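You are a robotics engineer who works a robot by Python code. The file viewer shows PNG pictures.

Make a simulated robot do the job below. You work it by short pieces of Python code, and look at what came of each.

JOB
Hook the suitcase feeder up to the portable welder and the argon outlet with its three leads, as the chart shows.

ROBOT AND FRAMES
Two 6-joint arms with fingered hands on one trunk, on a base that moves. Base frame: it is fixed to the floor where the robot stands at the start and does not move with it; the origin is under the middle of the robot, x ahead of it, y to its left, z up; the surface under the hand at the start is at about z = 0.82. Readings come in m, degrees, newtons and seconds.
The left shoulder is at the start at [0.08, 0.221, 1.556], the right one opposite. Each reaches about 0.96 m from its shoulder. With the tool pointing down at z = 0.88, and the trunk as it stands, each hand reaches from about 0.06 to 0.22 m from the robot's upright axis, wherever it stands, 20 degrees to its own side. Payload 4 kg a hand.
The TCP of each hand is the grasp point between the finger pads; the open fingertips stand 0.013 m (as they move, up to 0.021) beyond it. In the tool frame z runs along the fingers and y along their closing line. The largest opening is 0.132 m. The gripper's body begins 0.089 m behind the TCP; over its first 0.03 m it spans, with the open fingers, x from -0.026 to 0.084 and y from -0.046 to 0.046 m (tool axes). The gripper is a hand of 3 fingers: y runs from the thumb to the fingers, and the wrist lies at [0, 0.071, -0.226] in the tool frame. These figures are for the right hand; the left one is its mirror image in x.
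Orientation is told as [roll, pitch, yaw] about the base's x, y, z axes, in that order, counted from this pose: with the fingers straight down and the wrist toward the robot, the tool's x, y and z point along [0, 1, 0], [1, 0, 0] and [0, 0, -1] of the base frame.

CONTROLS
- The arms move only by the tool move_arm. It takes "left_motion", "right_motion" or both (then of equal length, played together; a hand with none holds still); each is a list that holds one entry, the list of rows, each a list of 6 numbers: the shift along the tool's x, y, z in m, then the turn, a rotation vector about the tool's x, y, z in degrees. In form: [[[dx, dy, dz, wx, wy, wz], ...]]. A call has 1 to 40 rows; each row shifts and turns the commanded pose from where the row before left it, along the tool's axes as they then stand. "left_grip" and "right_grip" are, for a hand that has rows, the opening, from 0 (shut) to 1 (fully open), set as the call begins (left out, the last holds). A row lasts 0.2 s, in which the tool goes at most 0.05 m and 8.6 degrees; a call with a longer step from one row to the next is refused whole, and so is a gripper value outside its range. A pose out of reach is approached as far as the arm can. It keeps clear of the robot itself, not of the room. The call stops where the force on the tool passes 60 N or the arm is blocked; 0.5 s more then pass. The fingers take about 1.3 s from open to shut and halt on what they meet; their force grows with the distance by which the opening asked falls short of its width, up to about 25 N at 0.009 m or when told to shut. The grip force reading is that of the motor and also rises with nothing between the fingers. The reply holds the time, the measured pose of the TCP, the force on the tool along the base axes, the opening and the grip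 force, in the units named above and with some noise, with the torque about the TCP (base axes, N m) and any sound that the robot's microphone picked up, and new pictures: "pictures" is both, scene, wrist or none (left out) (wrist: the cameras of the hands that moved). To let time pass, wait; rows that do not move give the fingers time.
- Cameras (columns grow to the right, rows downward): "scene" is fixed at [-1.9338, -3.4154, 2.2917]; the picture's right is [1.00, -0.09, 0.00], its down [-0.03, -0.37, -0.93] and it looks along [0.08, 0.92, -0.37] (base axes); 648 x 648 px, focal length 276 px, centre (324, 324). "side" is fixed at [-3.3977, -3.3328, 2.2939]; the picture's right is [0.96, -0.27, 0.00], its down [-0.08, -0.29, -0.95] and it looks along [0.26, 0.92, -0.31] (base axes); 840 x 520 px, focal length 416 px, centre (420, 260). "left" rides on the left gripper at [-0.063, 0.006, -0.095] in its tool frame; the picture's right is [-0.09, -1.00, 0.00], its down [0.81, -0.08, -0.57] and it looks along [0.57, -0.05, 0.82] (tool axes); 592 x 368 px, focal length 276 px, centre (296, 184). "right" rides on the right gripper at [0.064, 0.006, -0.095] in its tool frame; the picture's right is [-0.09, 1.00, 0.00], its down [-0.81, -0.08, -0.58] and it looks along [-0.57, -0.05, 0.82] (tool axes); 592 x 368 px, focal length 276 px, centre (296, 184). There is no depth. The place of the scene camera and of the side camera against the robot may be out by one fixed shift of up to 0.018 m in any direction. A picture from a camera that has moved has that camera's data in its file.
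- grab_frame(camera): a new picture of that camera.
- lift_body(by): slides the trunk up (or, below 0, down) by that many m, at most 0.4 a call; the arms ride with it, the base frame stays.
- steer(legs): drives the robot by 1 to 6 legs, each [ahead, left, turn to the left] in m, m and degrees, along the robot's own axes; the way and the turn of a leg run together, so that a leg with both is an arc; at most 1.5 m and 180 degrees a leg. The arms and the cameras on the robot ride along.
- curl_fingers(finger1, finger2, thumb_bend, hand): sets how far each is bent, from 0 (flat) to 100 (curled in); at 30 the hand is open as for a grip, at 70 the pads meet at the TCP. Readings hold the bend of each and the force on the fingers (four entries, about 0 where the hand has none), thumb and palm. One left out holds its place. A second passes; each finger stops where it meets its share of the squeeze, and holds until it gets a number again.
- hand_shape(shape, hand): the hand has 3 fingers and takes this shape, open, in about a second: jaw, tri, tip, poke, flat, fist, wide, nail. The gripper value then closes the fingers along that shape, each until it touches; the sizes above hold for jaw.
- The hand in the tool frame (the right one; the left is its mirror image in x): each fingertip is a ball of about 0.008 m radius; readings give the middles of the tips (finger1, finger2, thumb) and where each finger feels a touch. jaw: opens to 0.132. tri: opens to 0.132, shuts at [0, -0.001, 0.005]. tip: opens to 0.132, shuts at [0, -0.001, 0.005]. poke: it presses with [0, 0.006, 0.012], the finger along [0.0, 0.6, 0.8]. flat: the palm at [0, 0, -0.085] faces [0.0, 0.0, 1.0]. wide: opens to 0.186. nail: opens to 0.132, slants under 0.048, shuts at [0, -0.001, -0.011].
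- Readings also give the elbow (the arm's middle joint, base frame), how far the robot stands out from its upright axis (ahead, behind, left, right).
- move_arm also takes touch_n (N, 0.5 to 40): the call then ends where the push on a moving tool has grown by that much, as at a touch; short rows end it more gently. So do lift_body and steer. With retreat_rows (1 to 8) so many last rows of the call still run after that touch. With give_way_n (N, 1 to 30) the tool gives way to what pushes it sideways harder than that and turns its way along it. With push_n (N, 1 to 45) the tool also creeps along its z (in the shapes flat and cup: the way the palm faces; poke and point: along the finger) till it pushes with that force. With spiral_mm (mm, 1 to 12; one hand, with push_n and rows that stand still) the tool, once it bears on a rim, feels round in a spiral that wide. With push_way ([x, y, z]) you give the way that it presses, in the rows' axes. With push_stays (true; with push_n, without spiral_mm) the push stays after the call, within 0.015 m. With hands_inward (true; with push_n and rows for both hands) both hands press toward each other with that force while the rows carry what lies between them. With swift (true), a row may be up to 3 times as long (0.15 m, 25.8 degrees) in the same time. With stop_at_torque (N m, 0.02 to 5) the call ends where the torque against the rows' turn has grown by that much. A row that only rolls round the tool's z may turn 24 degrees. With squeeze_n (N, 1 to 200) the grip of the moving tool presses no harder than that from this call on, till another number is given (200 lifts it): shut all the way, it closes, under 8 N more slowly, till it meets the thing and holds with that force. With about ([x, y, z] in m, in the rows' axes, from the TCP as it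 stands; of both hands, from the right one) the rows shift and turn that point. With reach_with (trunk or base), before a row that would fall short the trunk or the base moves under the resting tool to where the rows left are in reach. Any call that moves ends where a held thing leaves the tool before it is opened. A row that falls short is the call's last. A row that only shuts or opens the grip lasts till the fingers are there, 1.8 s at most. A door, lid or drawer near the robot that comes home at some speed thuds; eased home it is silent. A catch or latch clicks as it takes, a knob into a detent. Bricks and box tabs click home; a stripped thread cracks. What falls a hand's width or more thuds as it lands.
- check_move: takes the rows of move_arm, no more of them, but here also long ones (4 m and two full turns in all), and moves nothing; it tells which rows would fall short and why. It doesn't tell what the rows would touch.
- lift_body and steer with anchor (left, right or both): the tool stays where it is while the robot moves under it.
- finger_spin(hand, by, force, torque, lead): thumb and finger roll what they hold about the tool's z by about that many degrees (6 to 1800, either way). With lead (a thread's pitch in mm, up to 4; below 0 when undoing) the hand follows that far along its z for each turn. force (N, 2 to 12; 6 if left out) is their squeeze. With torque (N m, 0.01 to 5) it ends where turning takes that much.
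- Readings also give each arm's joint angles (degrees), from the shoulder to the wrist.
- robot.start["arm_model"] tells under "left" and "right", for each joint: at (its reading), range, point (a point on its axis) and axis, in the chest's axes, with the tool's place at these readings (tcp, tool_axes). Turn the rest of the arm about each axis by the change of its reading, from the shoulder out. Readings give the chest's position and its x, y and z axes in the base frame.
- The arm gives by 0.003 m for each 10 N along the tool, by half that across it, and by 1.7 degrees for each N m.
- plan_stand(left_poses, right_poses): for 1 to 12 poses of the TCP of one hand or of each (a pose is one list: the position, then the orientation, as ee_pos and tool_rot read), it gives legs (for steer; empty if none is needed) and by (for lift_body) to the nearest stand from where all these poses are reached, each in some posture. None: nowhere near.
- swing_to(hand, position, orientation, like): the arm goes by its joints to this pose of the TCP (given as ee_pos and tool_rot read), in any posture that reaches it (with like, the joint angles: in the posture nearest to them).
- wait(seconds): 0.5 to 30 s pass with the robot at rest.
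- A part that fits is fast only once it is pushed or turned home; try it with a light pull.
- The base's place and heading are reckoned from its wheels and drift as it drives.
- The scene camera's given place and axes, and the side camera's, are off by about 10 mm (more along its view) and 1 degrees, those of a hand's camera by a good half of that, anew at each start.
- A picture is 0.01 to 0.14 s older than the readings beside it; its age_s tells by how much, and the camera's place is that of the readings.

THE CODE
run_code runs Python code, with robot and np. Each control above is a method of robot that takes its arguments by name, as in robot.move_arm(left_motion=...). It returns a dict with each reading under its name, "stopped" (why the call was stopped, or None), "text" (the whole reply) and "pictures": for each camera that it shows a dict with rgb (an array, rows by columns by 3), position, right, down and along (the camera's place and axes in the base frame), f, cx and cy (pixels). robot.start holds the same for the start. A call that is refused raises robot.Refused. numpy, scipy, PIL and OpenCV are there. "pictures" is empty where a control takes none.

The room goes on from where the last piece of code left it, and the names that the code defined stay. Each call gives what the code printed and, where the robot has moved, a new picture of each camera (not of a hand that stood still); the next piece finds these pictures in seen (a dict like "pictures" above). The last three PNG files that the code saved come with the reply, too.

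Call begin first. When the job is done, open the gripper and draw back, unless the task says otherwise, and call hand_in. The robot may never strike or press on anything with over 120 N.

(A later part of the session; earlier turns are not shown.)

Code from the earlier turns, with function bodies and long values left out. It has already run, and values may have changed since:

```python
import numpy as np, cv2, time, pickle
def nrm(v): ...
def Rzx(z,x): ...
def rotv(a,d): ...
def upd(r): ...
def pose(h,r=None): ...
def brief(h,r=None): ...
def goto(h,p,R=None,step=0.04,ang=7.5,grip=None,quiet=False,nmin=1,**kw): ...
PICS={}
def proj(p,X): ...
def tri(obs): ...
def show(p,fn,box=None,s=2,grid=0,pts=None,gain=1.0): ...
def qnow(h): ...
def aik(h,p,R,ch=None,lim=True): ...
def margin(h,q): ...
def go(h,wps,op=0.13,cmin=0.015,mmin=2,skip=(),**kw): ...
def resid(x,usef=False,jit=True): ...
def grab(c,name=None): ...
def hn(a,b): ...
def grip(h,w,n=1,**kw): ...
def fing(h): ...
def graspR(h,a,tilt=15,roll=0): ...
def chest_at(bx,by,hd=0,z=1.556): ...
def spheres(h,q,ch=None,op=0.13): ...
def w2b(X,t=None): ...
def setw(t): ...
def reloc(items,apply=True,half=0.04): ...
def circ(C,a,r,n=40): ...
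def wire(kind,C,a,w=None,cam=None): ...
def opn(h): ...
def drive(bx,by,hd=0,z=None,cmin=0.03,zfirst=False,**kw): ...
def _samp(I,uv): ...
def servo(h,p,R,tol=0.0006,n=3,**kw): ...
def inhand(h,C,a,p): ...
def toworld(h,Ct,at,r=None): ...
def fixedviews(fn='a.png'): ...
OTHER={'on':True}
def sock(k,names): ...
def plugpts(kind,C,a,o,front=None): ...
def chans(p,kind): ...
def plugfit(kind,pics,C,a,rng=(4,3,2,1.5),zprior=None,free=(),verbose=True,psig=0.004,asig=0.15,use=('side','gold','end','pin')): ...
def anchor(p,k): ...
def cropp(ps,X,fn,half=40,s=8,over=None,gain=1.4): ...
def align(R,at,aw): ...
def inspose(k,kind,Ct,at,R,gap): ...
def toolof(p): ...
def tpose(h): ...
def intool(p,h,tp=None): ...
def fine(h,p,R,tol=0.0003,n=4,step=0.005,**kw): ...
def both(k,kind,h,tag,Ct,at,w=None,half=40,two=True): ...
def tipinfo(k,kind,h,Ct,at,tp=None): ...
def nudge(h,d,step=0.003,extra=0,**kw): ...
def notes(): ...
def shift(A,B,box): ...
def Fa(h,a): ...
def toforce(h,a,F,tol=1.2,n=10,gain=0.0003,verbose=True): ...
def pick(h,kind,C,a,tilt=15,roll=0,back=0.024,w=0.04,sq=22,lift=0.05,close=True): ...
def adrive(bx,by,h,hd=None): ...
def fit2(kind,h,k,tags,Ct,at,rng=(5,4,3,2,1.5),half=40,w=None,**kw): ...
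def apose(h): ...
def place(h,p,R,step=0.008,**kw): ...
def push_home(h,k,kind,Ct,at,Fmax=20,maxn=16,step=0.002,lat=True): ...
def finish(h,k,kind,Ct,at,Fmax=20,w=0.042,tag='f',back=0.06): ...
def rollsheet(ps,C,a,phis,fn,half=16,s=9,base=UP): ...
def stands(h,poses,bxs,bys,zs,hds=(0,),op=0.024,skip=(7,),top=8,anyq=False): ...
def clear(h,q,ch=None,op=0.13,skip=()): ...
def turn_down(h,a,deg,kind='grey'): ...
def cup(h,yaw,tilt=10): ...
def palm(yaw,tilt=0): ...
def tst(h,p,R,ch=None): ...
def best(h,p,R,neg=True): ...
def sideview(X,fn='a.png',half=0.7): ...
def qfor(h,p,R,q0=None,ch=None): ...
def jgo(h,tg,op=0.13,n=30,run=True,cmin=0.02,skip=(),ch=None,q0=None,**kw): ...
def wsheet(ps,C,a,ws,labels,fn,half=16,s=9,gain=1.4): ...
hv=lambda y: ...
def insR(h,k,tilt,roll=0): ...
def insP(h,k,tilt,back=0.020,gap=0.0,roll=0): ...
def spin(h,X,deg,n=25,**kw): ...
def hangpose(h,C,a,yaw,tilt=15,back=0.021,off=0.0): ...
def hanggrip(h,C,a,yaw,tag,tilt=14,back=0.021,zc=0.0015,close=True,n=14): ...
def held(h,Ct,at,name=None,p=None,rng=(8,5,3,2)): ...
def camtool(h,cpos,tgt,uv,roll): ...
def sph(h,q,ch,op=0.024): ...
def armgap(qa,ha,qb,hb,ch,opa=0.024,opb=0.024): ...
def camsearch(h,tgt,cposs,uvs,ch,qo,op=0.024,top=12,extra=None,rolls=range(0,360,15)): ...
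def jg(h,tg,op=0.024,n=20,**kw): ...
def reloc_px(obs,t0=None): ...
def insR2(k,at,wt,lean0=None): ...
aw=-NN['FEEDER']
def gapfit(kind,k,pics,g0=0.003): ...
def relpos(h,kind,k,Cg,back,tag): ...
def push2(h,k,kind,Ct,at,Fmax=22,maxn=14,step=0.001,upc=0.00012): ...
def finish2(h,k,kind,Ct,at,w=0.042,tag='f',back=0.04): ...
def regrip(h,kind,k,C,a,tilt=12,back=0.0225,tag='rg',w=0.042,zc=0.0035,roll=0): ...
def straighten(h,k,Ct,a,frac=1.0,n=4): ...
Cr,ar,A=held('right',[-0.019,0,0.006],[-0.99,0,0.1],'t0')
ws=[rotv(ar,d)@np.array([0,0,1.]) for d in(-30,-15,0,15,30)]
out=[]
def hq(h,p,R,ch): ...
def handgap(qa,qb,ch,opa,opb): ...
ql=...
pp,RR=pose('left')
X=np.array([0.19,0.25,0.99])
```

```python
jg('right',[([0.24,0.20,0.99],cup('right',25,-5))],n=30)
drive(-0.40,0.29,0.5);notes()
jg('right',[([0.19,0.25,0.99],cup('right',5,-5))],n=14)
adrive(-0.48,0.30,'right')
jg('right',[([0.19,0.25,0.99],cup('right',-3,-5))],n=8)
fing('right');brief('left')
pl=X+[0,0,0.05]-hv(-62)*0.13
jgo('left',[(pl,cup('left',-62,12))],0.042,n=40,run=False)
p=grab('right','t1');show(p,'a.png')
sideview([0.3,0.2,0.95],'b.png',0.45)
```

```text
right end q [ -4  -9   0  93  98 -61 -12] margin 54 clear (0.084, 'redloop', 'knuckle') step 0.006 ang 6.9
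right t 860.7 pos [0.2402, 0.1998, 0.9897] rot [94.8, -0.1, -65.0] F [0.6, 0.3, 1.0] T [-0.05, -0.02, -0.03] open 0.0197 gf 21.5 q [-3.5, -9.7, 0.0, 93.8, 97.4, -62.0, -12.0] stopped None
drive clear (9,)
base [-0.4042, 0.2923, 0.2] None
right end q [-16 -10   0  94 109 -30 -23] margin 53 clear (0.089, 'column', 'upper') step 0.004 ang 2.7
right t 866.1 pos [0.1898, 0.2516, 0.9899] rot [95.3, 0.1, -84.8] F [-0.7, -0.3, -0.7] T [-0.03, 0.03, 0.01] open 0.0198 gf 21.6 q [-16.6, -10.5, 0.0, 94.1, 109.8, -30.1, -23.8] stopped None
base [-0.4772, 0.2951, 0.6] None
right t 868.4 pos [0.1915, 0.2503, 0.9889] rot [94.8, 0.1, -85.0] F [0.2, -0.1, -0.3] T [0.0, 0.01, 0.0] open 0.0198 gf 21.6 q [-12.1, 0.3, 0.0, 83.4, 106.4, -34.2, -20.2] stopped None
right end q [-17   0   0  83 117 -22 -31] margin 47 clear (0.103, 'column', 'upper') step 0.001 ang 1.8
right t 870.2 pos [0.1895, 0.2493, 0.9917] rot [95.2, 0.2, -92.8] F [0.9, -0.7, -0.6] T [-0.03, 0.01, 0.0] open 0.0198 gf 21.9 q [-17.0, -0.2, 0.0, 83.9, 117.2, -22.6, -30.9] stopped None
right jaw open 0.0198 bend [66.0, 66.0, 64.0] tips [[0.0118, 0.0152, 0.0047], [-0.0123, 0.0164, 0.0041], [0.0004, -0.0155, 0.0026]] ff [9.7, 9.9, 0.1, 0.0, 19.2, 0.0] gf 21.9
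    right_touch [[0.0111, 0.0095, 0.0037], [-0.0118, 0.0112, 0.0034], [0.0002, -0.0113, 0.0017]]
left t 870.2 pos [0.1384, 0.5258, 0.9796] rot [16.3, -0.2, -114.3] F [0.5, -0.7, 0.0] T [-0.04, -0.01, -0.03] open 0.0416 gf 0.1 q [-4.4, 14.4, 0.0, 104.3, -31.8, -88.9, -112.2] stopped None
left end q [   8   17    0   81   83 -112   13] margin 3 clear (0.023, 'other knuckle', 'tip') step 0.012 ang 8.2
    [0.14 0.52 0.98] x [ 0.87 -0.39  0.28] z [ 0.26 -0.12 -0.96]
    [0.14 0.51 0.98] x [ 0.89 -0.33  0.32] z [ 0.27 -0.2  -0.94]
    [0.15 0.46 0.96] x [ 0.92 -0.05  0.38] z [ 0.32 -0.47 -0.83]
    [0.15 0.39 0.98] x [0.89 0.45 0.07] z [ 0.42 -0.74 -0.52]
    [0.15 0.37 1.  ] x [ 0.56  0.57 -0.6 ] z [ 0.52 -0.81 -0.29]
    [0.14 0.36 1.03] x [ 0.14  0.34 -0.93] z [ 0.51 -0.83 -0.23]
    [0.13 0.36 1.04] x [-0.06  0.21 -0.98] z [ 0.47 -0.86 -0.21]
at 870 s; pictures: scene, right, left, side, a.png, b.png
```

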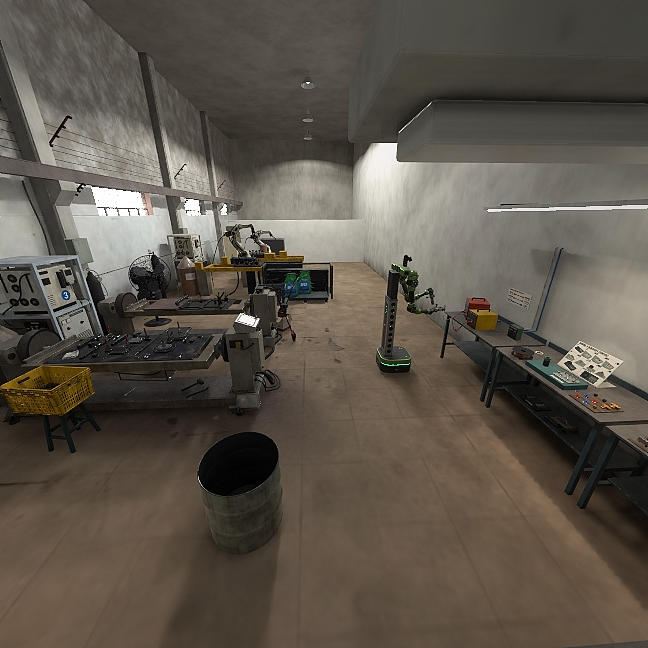

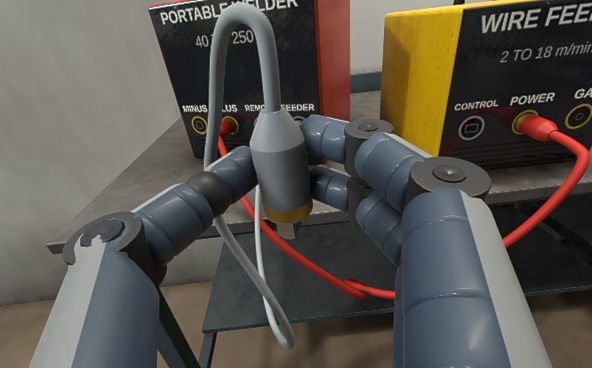

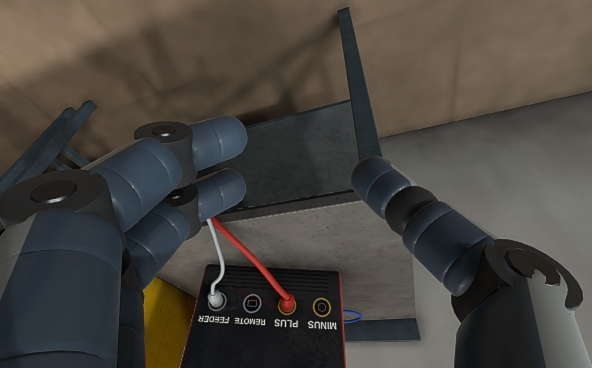

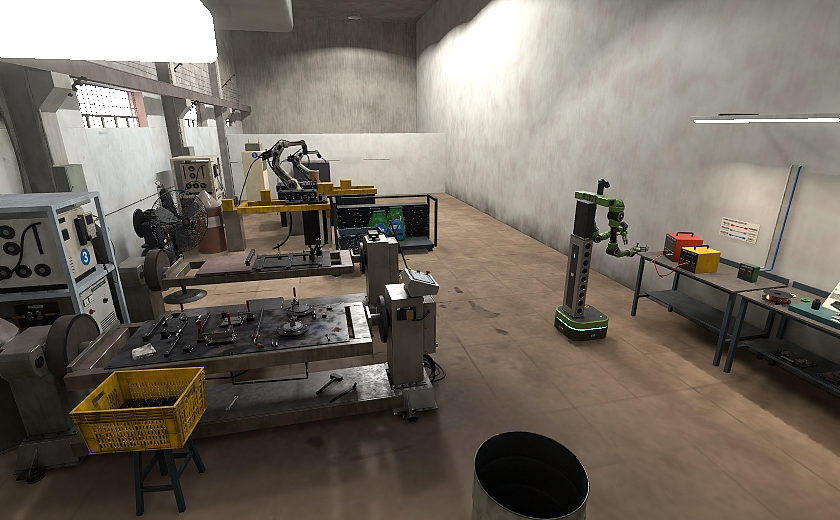

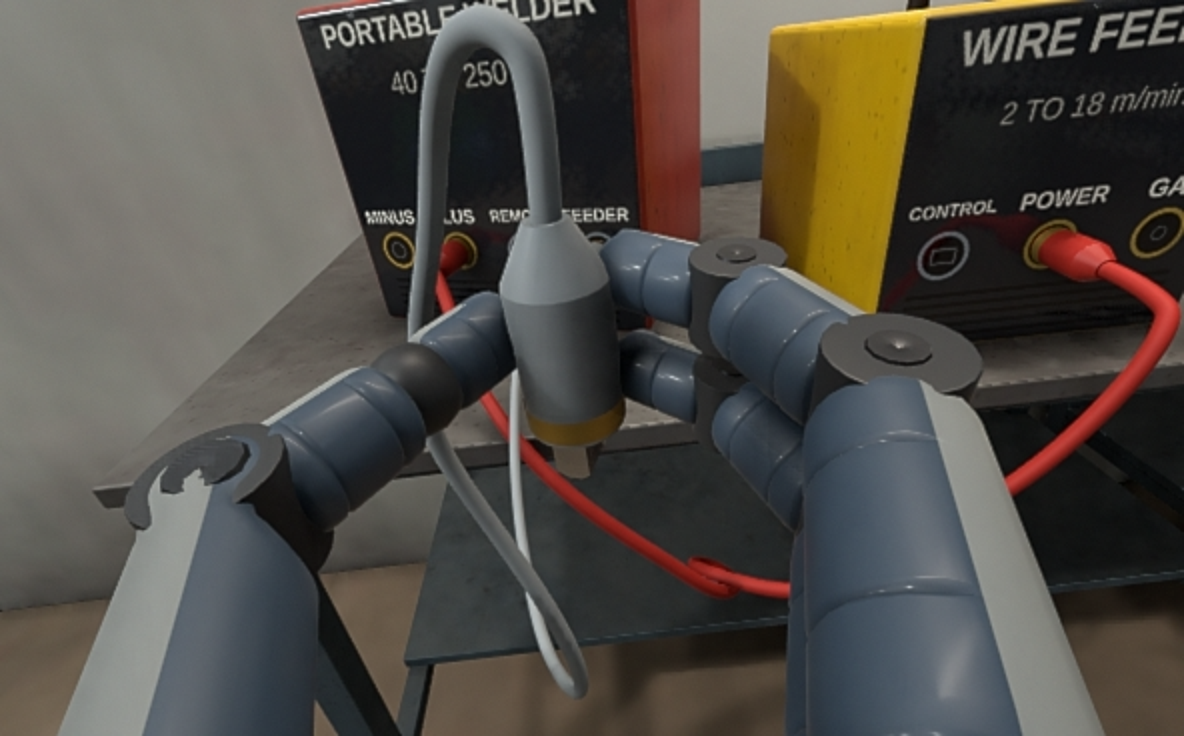

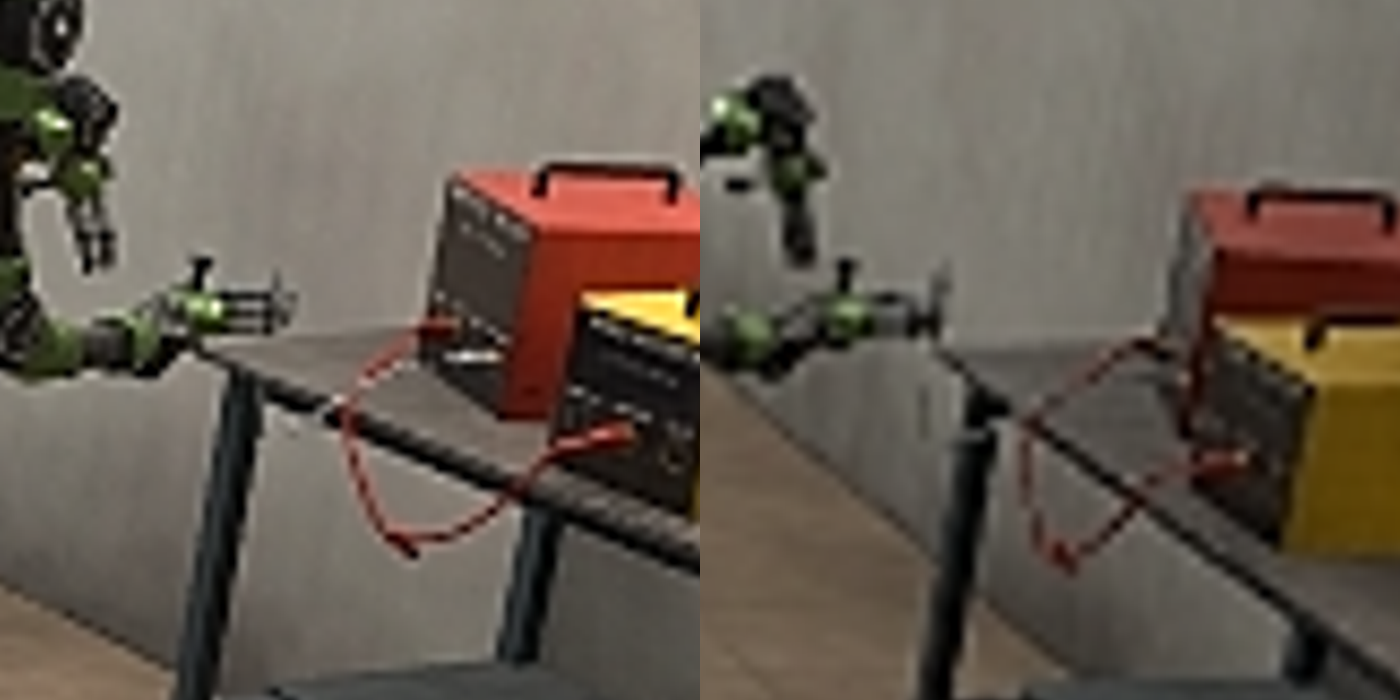

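```python
jgo('left',[([0.17,0.50,0.96],palm(-45,35)),([0.17,0.42,0.96],cup('left',-50,8))],0.042,n=40,run=False)
jg('left',[([0.17,0.50,0.96],palm(-45,35)),([0.17,0.42,0.96],cup('left',-50,8))],0.042,n=36)
upd(robot.wait(seconds=1))
pl_=grab('left','t2');pr_=grab('right','t2x');show(pl_,'a.png',grid=50);show(pr_,'b.png',grid=50)
```

```text
left end q [  13   20    0   62   82 -103   -5] margin 12 clear (0.071, 'other knuckle', 'tip') step 0.009 ang 7.5
    [0.14 0.52 0.98] x [ 0.87 -0.39  0.28] z [ 0.26 -0.12 -0.96]
    [0.14 0.52 0.98] x [ 0.9  -0.3   0.33] z [ 0.29 -0.18 -0.94]
    [0.15 0.52 0.97] x [0.92 0.08 0.39] z [ 0.4  -0.36 -0.84]
    [0.17 0.51 0.96] x [0.76 0.64 0.12] z [ 0.55 -0.55 -0.63]
    [0.17 0.46 0.95] x [ 0.45  0.73 -0.52] z [ 0.62 -0.67 -0.4 ]
    [0.17 0.43 0.95] x [ 0.1   0.38 -0.92] z [ 0.63 -0.74 -0.24]
    [0.17 0.42 0.96] x [-0.06  0.15 -0.99] z [ 0.63 -0.76 -0.16]
left end q [  13   20    0   62   82 -103   -5] margin 12 clear (0.071, 'other knuckle', 'tip') step 0.010 ang 8.4
left t 878.6 pos [0.17, 0.4176, 0.9614] rot [-82.0, 0.2, 40.0] F [-0.1, 0.0, -0.1] T [0.0, 0.02, 0.01] open 0.0416 gf 0.1 q [13.2, 18.8, 0.0, 63.2, 82.0, -102.7, -4.6] stopped None
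at 880 s; pictures: scene, left, side, a.png, b.png
```

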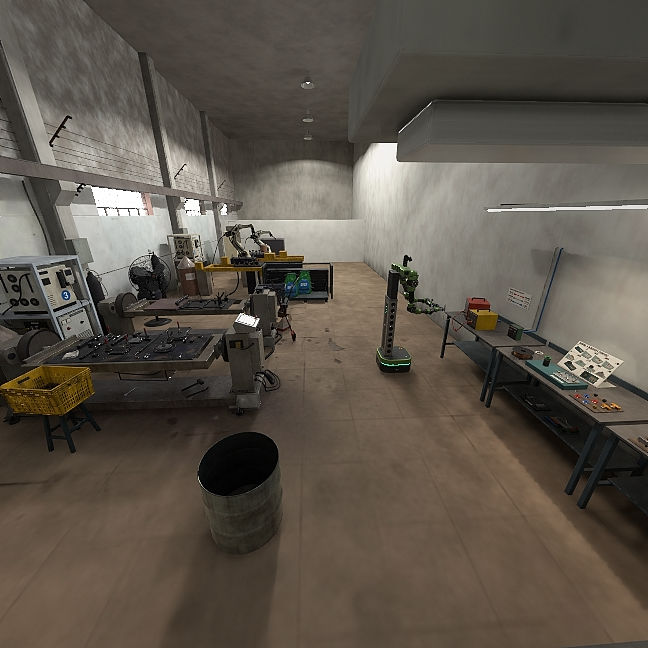

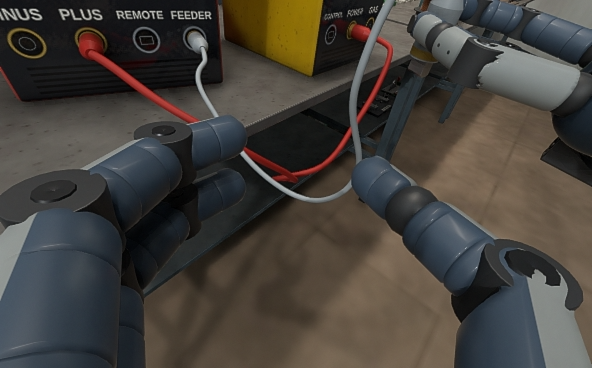

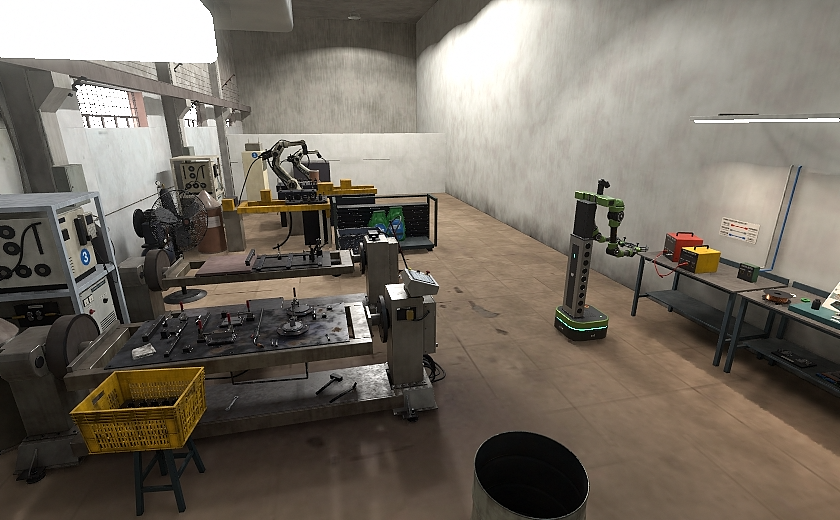

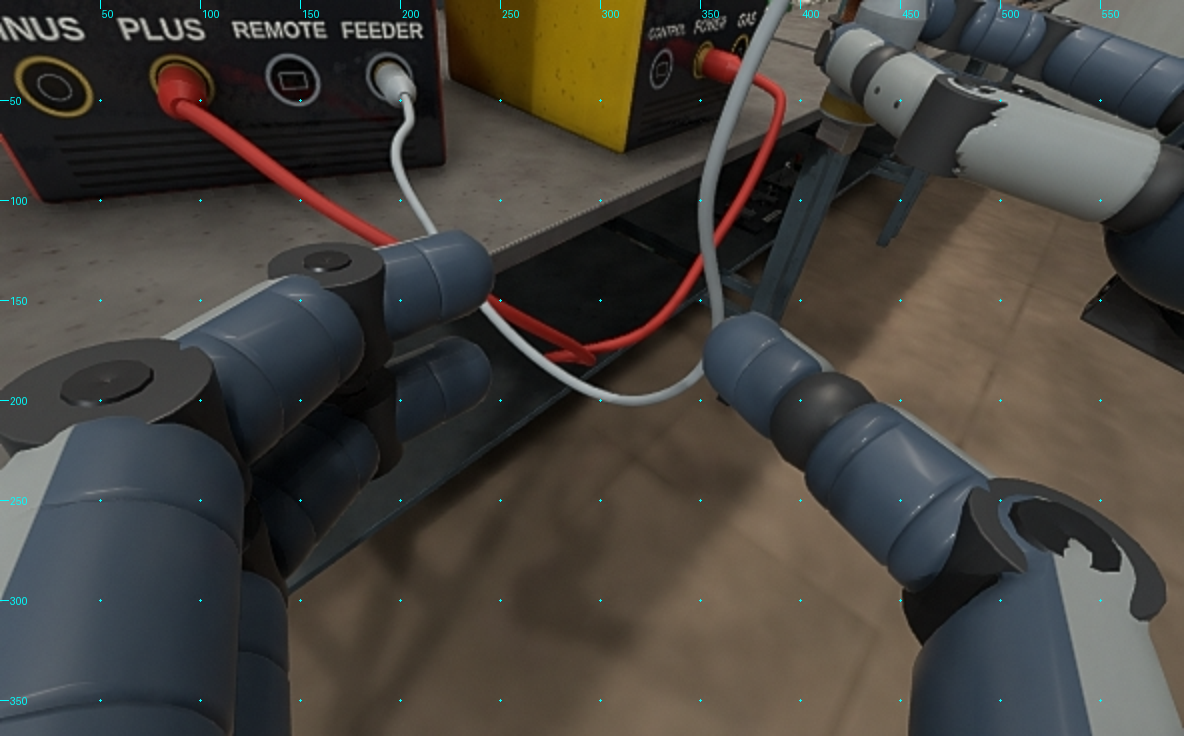

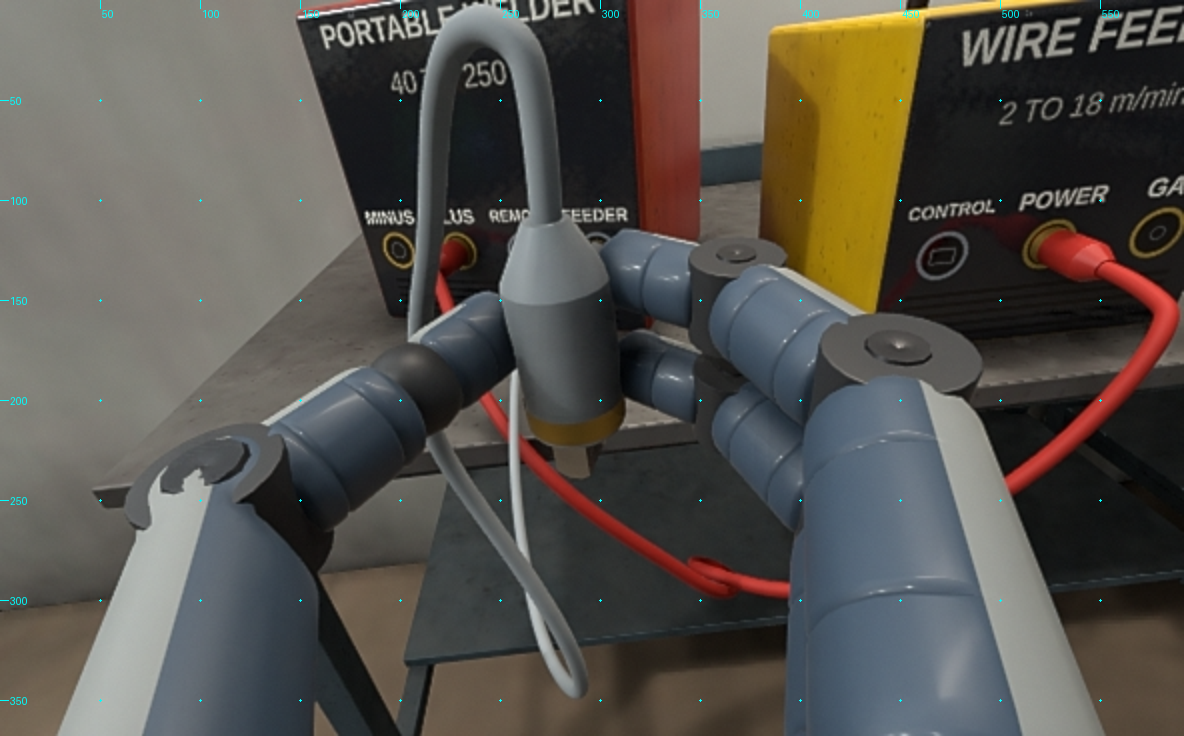

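```python
def curve3(pa,A,pb,B):
    B=np.array(B,float);t=np.linspace(0,len(B)-1,300);Bi=np.c_[np.interp(t,range(len(B)),B[:,0]),np.interp(t,range(len(B)),B[:,1])];out=[]
    def rd(p,u,v): return nrm(p['along']+p['right']*(u-p['cx'])/p['f']+p['down']*(v-p['cy'])/p['f'])
    DB=np.array([rd(pb,*b) for b in Bi]);w=pb['position']-pa['position']
    for a in A:
        d=rd(pa,*a);n=np.cross(d,DB);e=np.abs(n@w)/np.linalg.norm(n,axis=1);i=e.argmin()
        X,_=tri([(pa,*a),(pb,*Bi[i])]);out.append(X);print(a,np.round(Bi[i]),np.round(X,3),'e %.4f'%e[i])
    return np.array(out)
Cv=curve3(PICS['t2'],[(388,0),(380,15),(372,35),(364,60),(357,80),(353,105),(354,125),(357,145),(358,160)],PICS['t2x'],[(222,30),(218,45),(215,80),(213,110),(211,140),(209,165),(210,190),(218,222),(235,250),(252,272),(268,295),(282,320),(290,340)])
```

```text
(388, 0) [212. 130.] [0.216 0.281 1.002] e 0.0002
(380, 15) [210. 146.] [0.217 0.284 0.994] e 0.0001
(372, 35) [209. 167.] [0.217 0.288 0.982] e 0.0001
(364, 60) [211. 194.] [0.217 0.291 0.966] e 0.0001
(357, 80) [216. 215.] [0.218 0.292 0.952] e 0.0001
(353, 105) [231. 243.] [0.217 0.288 0.931] e 0.0003
(354, 125) [248. 267.] [0.215 0.281 0.911] e 0.0001
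(357, 145) [268. 295.] [0.211 0.272 0.888] e 0.0000
(358, 160) [280. 316.] [0.208 0.266 0.869] e 0.0000
at 880 s; pictures: none, as the robot has not moved
```

```python
Pc=np.array([0.2165,0.2865,0.926]);dc=nrm([-0.07,-0.27,-0.96])
u=hv(-45);u=nrm(u-dc*(u@dc));Rp=Rzx(u,dc);tp=Pc-u*0.002
ql=qfor('left',tp,Rp);print(np.round(ql),handgap(qnow('right'),ql,None,0.024,0.035),clear('left',ql,None,0.035))
grip('left',0.035)
jg('left',[(tp-u*0.04,Rp)],0.035,n=16,cmin=0.008)
p=grab('left','t3');show(p,'a.png',pts=[proj(p,x) for x in Cv])
```

```text
Traceback (most recent call last):
  File "code152", line 3, in <module>
    ql=qfor('left',tp,Rp);print(np.round(ql),handgap(qnow('right'),ql,None,0.024,0.035),clear('left',ql,None,0.035))
  File "code101", line 4, in qfor
    if not S: raise RuntimeError('no ik')
              ^^^^^^^^^^^^^^^^^^^^^^^^^^^
RuntimeError: no ik
at 880 s; pictures: none, as the robot has not moved
```

```python
for zz,pc_,dd in((0.926,[0.2165,0.2865,0.926],[-0.07,-0.27,-0.96]),(0.94,[0.2175,0.290,0.94],[-0.04,-0.17,-0.98])):
 for y in(-50,-40,-30,-20):
  for t in(0,12):
    d_=nrm(dd);u=hv(y);u=nrm(u-d_*(u@d_));R_=Rzx(u*np.cos(np.radians(t))+d_*np.sin(np.radians(t)),d_);S=[q for q in aik('left',np.array(pc_),R_) if q[5]<0]
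    print(zz,y,t,[(np.round(q).astype(int).tolist(),round(margin('left',q)),handgap(qnow('right'),q,None,0.024,0.035)) for q in S])
```

```text
0.926 -50 0 []
0.926 -50 12 []
0.926 -40 0 []
0.926 -40 12 [([-4, 25, 0, 42, 101, -80, -10], 35, (np.float64(0.014), 25, 19))]
0.926 -30 0 [([-9, 22, 0, 40, 117, -71, -27], 38, (np.float64(0.01), 25, 19))]
0.926 -30 12 [([-7, 17, 0, 55, 103, -66, -4], 49, (np.float64(0.004), 25, 19))]
0.926 -20 0 [([-13, 15, 0, 51, 122, -57, -26], 42, (np.float64(0.002), 25, 19))]
0.926 -20 12 [([-11, 13, 0, 64, 104, -52, 0], 60, (np.float64(-0.003), 25, 19))]
0.94 -50 0 []
0.94 -50 12 [([-1, 31, 0, 36, 91, -90, -13], 25, (np.float64(0.014), 25, 25))]
0.94 -40 0 [([-4, 27, 0, 36, 105, -82, -26], 33, (np.float64(0.02), 25, 19))]
0.94 -40 12 [([-4, 22, 0, 52, 94, -78, -4], 37, (np.float64(0.017), 25, 25))]
0.94 -30 0 [([-8, 18, 0, 50, 109, -68, -22], 47, (np.float64(0.01), 25, 19))]
0.94 -30 12 [([-7, 16, 0, 63, 95, -65, 1], 50, (np.float64(0.01), 25, 19))]
0.94 -20 0 [([-12, 13, 0, 59, 114, -54, -22], 50, (np.float64(0.004), 25, 19))]
0.94 -20 12 [([-11, 11, 0, 70, 95, -51, 4], 64, (np.float64(-0.002), 17, 17))]
at 880 s; pictures: none, as the robot has not moved
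```

```python
pp,RR=pose('left');goto('left',pp-[0.05,0,0],step=0.02)
adrive(-0.415,0.305,'right')
upd(robot.wait(seconds=1))
Pc=np.array([0.2165,0.2865,0.926])+pose('right')[0]-[0.1895,0.2493,0.9917];dc=nrm([-0.07,-0.27,-0.96])
u=hv(-47);u=nrm(u-dc*(u@dc));Rp=Rzx(u*np.cos(0.1)+dc*np.sin(0.1),dc);tp=Pc-Rp[:,2]*0.002
ql=qfor('left',tp,Rp);print(np.round(ql),handgap(qnow('right'),ql,None,0.024,0.035),clear('left',ql,None,0.035))
grip('left',0.035)
jg('left',[(tp-Rp[:,2]*0.04,Rp)],0.035,n=16,cmin=0.008)
p=grab('left','t3');show(p,'a.png',pts=[proj(p,x) for x in Cv],grid=50);show(grab('right','t3x'),'b.png',grid=50)
```

```text
left t 880.7 pos [0.1197, 0.4173, 0.9621] rot [-82.0, 0.1, 40.1] F [0.2, 0.1, 0.4] T [-0.01, 0.0, 0.02] open 0.0416 gf 0.0 q [14.6, 10.0, 0.0, 75.4, 82.5, -104.5, -1.2] stopped None
base [-0.4163, 0.3098, 0.3] None
right t 882.7 pos [0.1858, 0.25, 0.9908] rot [95.2, 0.2, -92.7] F [-0.1, 0.6, -1.3] T [-0.01, 0.02, 0.01] open 0.0198 gf 21.7 q [-18.7, -9.8, 0.0, 93.6, 119.0, -21.0, -32.5] stopped None
[ -4.  18.   0.  47. 103. -87. -17.] (np.float64(0.025), 25, 19) (0.015, 'other knuckle', 'cam')
left end q [ -1  12   0  55 102 -90 -14] margin 10 clear (0.023, 'other knuckle', 'knuckle') step 0.014 ang 2.2
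left t 888.0 pos [0.1846, 0.3181, 0.9237] rot [-93.1, 13.8, 43.0] F [0.9, 0.3, -0.1] T [0.02, -0.01, 0.02] open 0.0343 gf 0.1 q [-0.7, 12.0, 0.0, 55.3, 102.0, -90.1, -14.4] stopped None
at 888 s; pictures: scene, left, side, a.png, b.png
```

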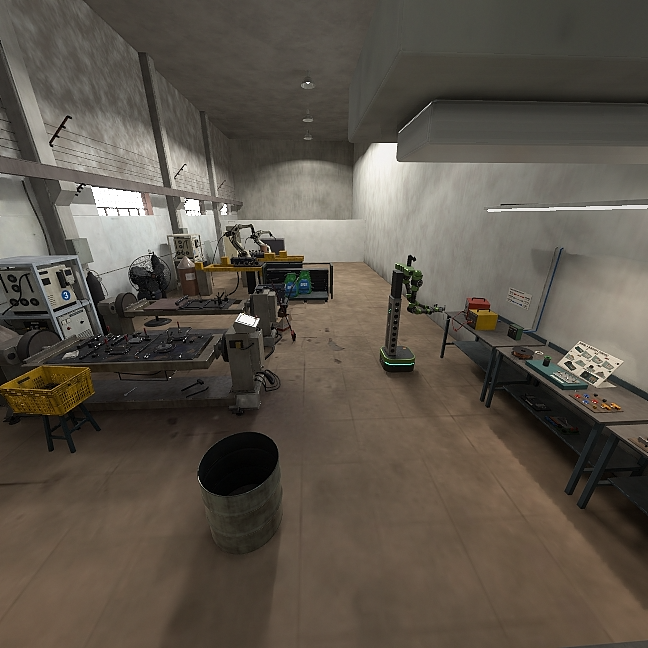

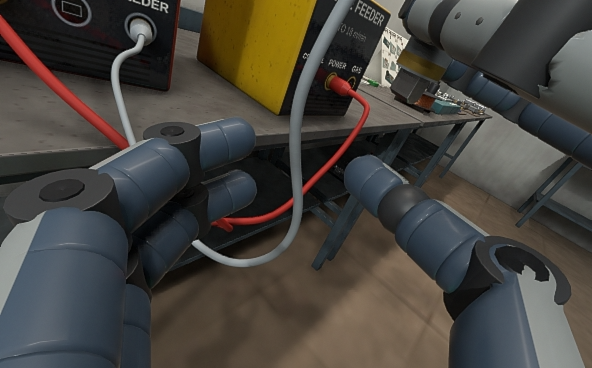

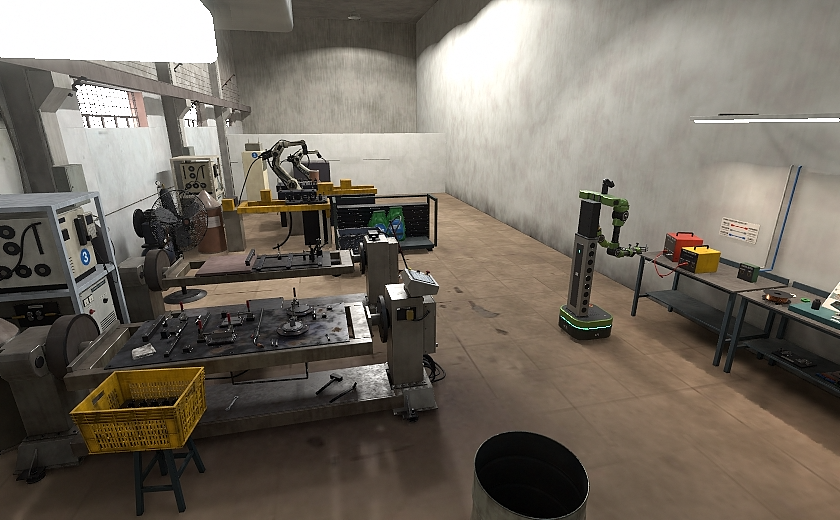

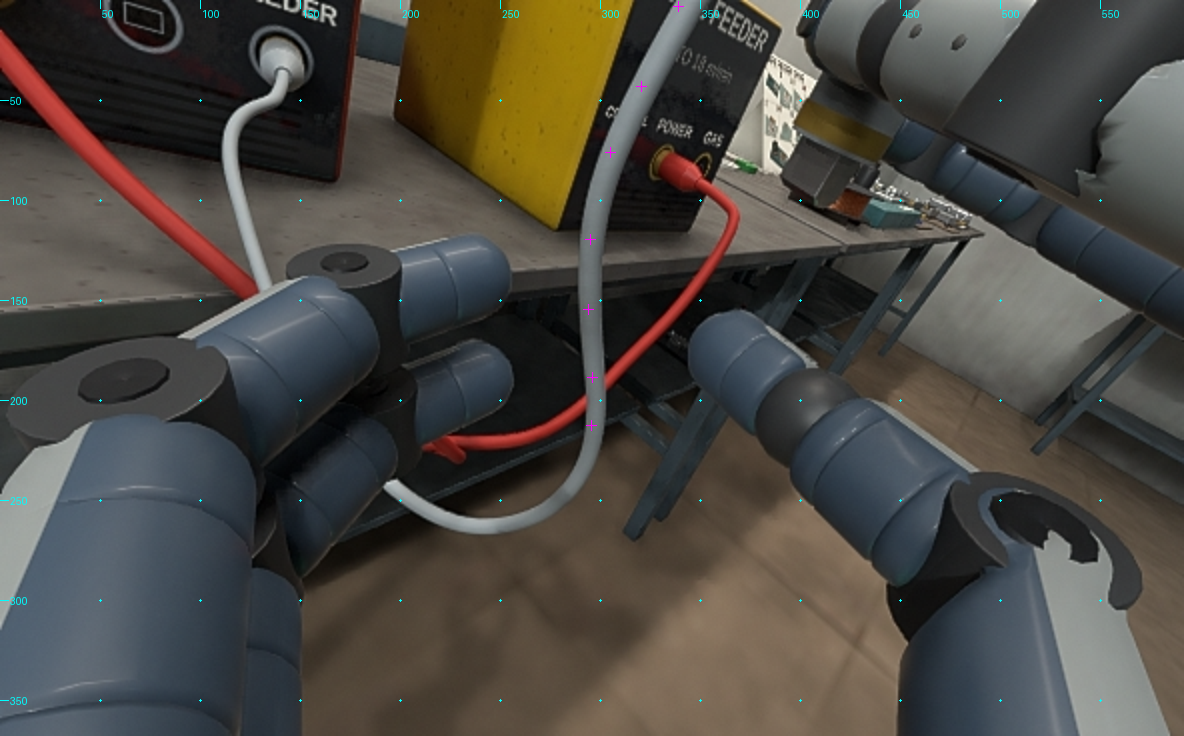

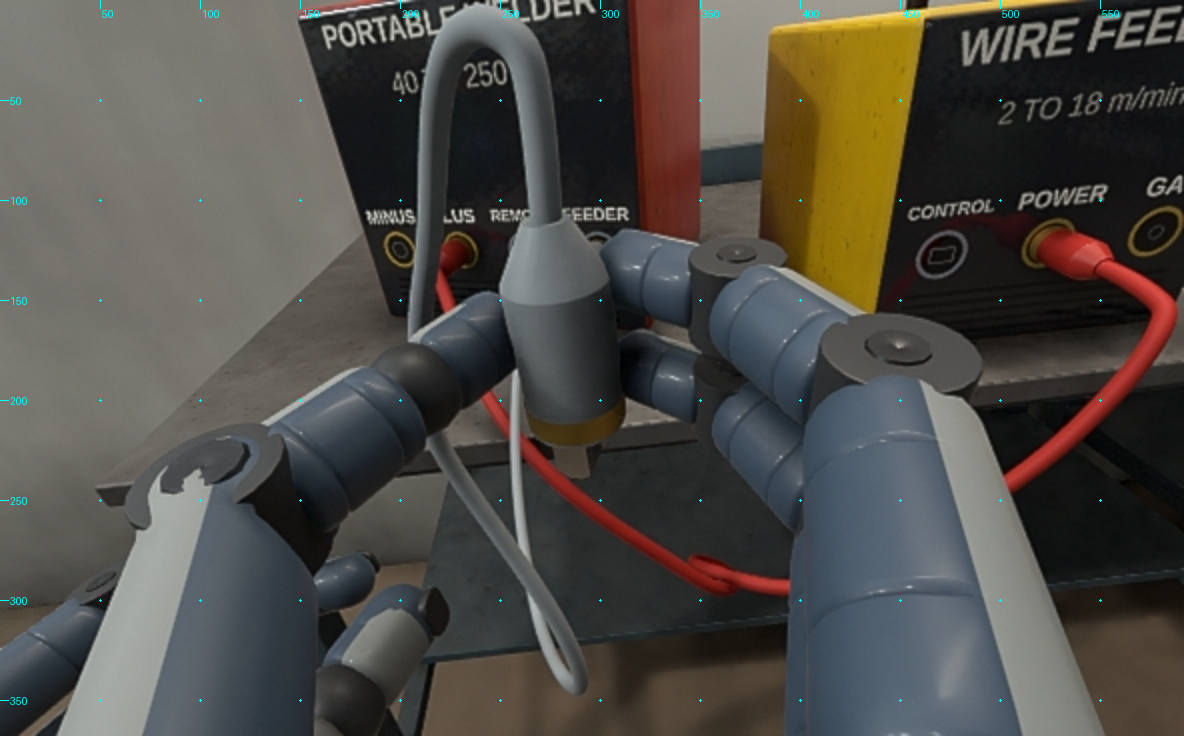

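```python
Cv=curve3(PICS['t3'],[(322,38),(307,72),(298,100),(295,120),(295,140),(296,160),(298,190)],PICS['t3x'],[(211,140),(209,165),(210,190),(218,222),(235,250),(252,272),(268,295),(282,320),(290,340)])
pp,RR=toolof(PICS['t3']);print(np.round((Cv-pp)@RR,4))
show(PICS['t3'],'a.png',box=(375,30,465,120),s=9,gain=1.5)
show(PICS['t2'],'b.png',box=(395,35,455,95),s=12,gain=1.5)
```

```text
(322, 38) [210. 188.] [0.217 0.292 0.969] e 0.0000
(307, 72) [215. 209.] [0.217 0.293 0.954] e 0.0002
(298, 100) [221. 227.] [0.217 0.292 0.941] e 0.0000
(295, 120) [229. 240.] [0.217 0.289 0.931] e 0.0000
(295, 140) [238. 254.] [0.215 0.286 0.921] e 0.0001
(296, 160) [249. 269.] [0.213 0.281 0.909] e 0.0001
(298, 190) [267. 293.] [0.209 0.272 0.889] e 0.0000
[[-0.0432 -0.0044  0.0433]
 [-0.0294  0.0002  0.0423]
 [-0.0166  0.0027  0.0419]
 [-0.0064  0.0031  0.0429]
 [ 0.0048  0.0019  0.0439]
 [ 0.0176  0.      0.0458]
 [ 0.0394 -0.0035  0.0481]]
at 888 s; pictures: a.png, b.png
```

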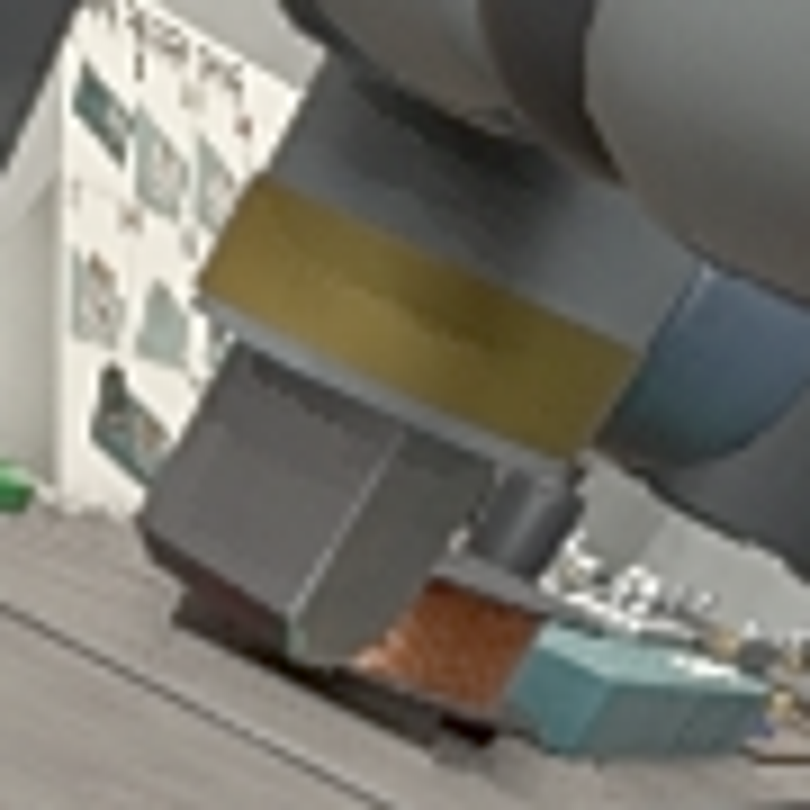

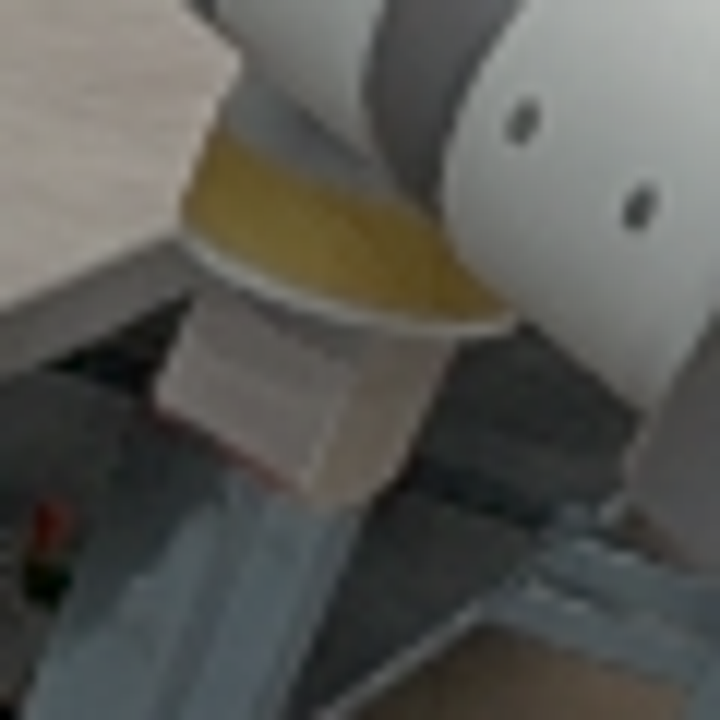

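```python
pp,RR=pose('left')
r=nudge('left',RR@np.array([0,0.002,0.0400]),step=0.005,extra=3,touch_n=4);print(r['stopped'])
grab('left','t4');grab('right','t4x')
grip('left',0.014);grip('left',0.0,squeeze_n=6,n=3);fing('left')
p=grab('left','t5');cropp([PICS['t4'],p],pose('left')[0],'a.png',half=110,s=3.5,gain=1.3)
```

```text
None
left jaw open 0.0 bend [70.0, 70.0, 70.0] tips [[-0.012, 0.0082, 0.0066], [0.0111, 0.0063, 0.0076], [-0.0002, -0.0099, 0.006]] ff [0.0, 0.1, 0.0, 0.0, 0.0, 0.0] gf 6.3
Traceback (most recent call last):
  File "code156", line 5, in <module>
    p=grab('left','t5');cropp([PICS['t4'],p],pose('left')[0],'a.png',half=110,s=3.5,gain=1.3)
                        ~~~~~^^^^^^^^^^^^^^^^^^^^^^^^^^^^^^^^^^^^^^^^^^^^^^^^^^^^^^^^^^^^^^^^
  File "code24", line 7, in crops
    im=Image.fromarray(rgb).crop((u-half,v-half,u+half,v+half)).resize((2*half*s,2*half*s),Image.BICUBIC)
TypeError: 'float' object cannot be interpreted as an integer
at 894 s; pictures: scene, left, side
```

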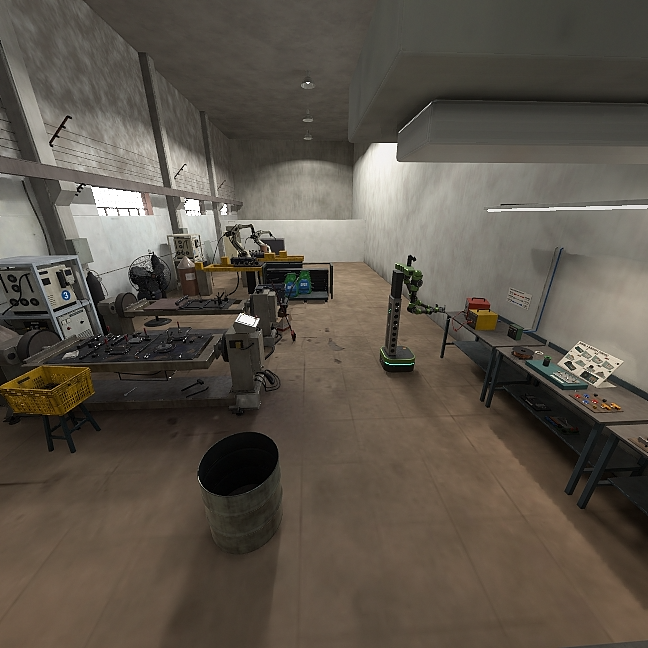

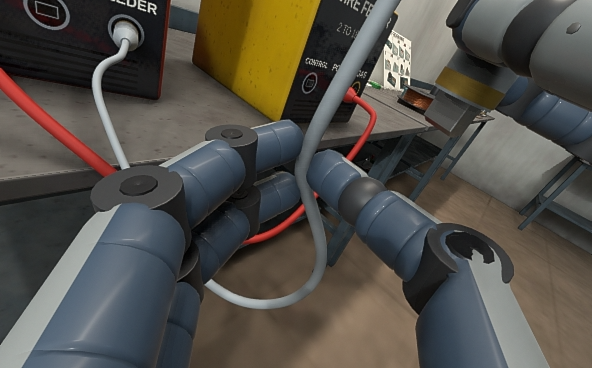

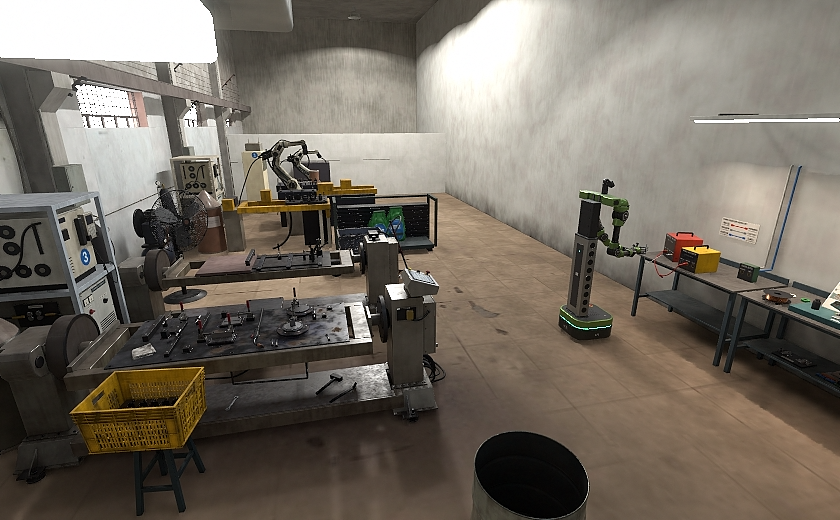

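```python
grip('left',0.02);pp,RR=pose('left')
nudge('left',RR@np.array([0,0,-0.0042]),step=0.002,extra=5)
grab('left','t6');grab('right','t6x')
grip('left',0.012);grip('left',0.0,squeeze_n=6,n=3);fing('left')
p=grab('left','t7');cropp([PICS['t4'],PICS['t6'],p],pose('left')[0],'a.png',half=85,s=3,gain=1.3)
show(grab('right','t7x'),'b.png')
```

```text
left jaw open 0.0 bend [70.0, 71.0, 70.0] tips [[-0.0118, 0.0068, 0.0071], [0.0117, 0.0041, 0.0059], [-0.0003, -0.0093, 0.0067]] ff [0.0, 0.0, 0.0, 0.0, 0.0, 0.0] gf 6.0
at 899 s; pictures: scene, left, side, a.png, b.png
```

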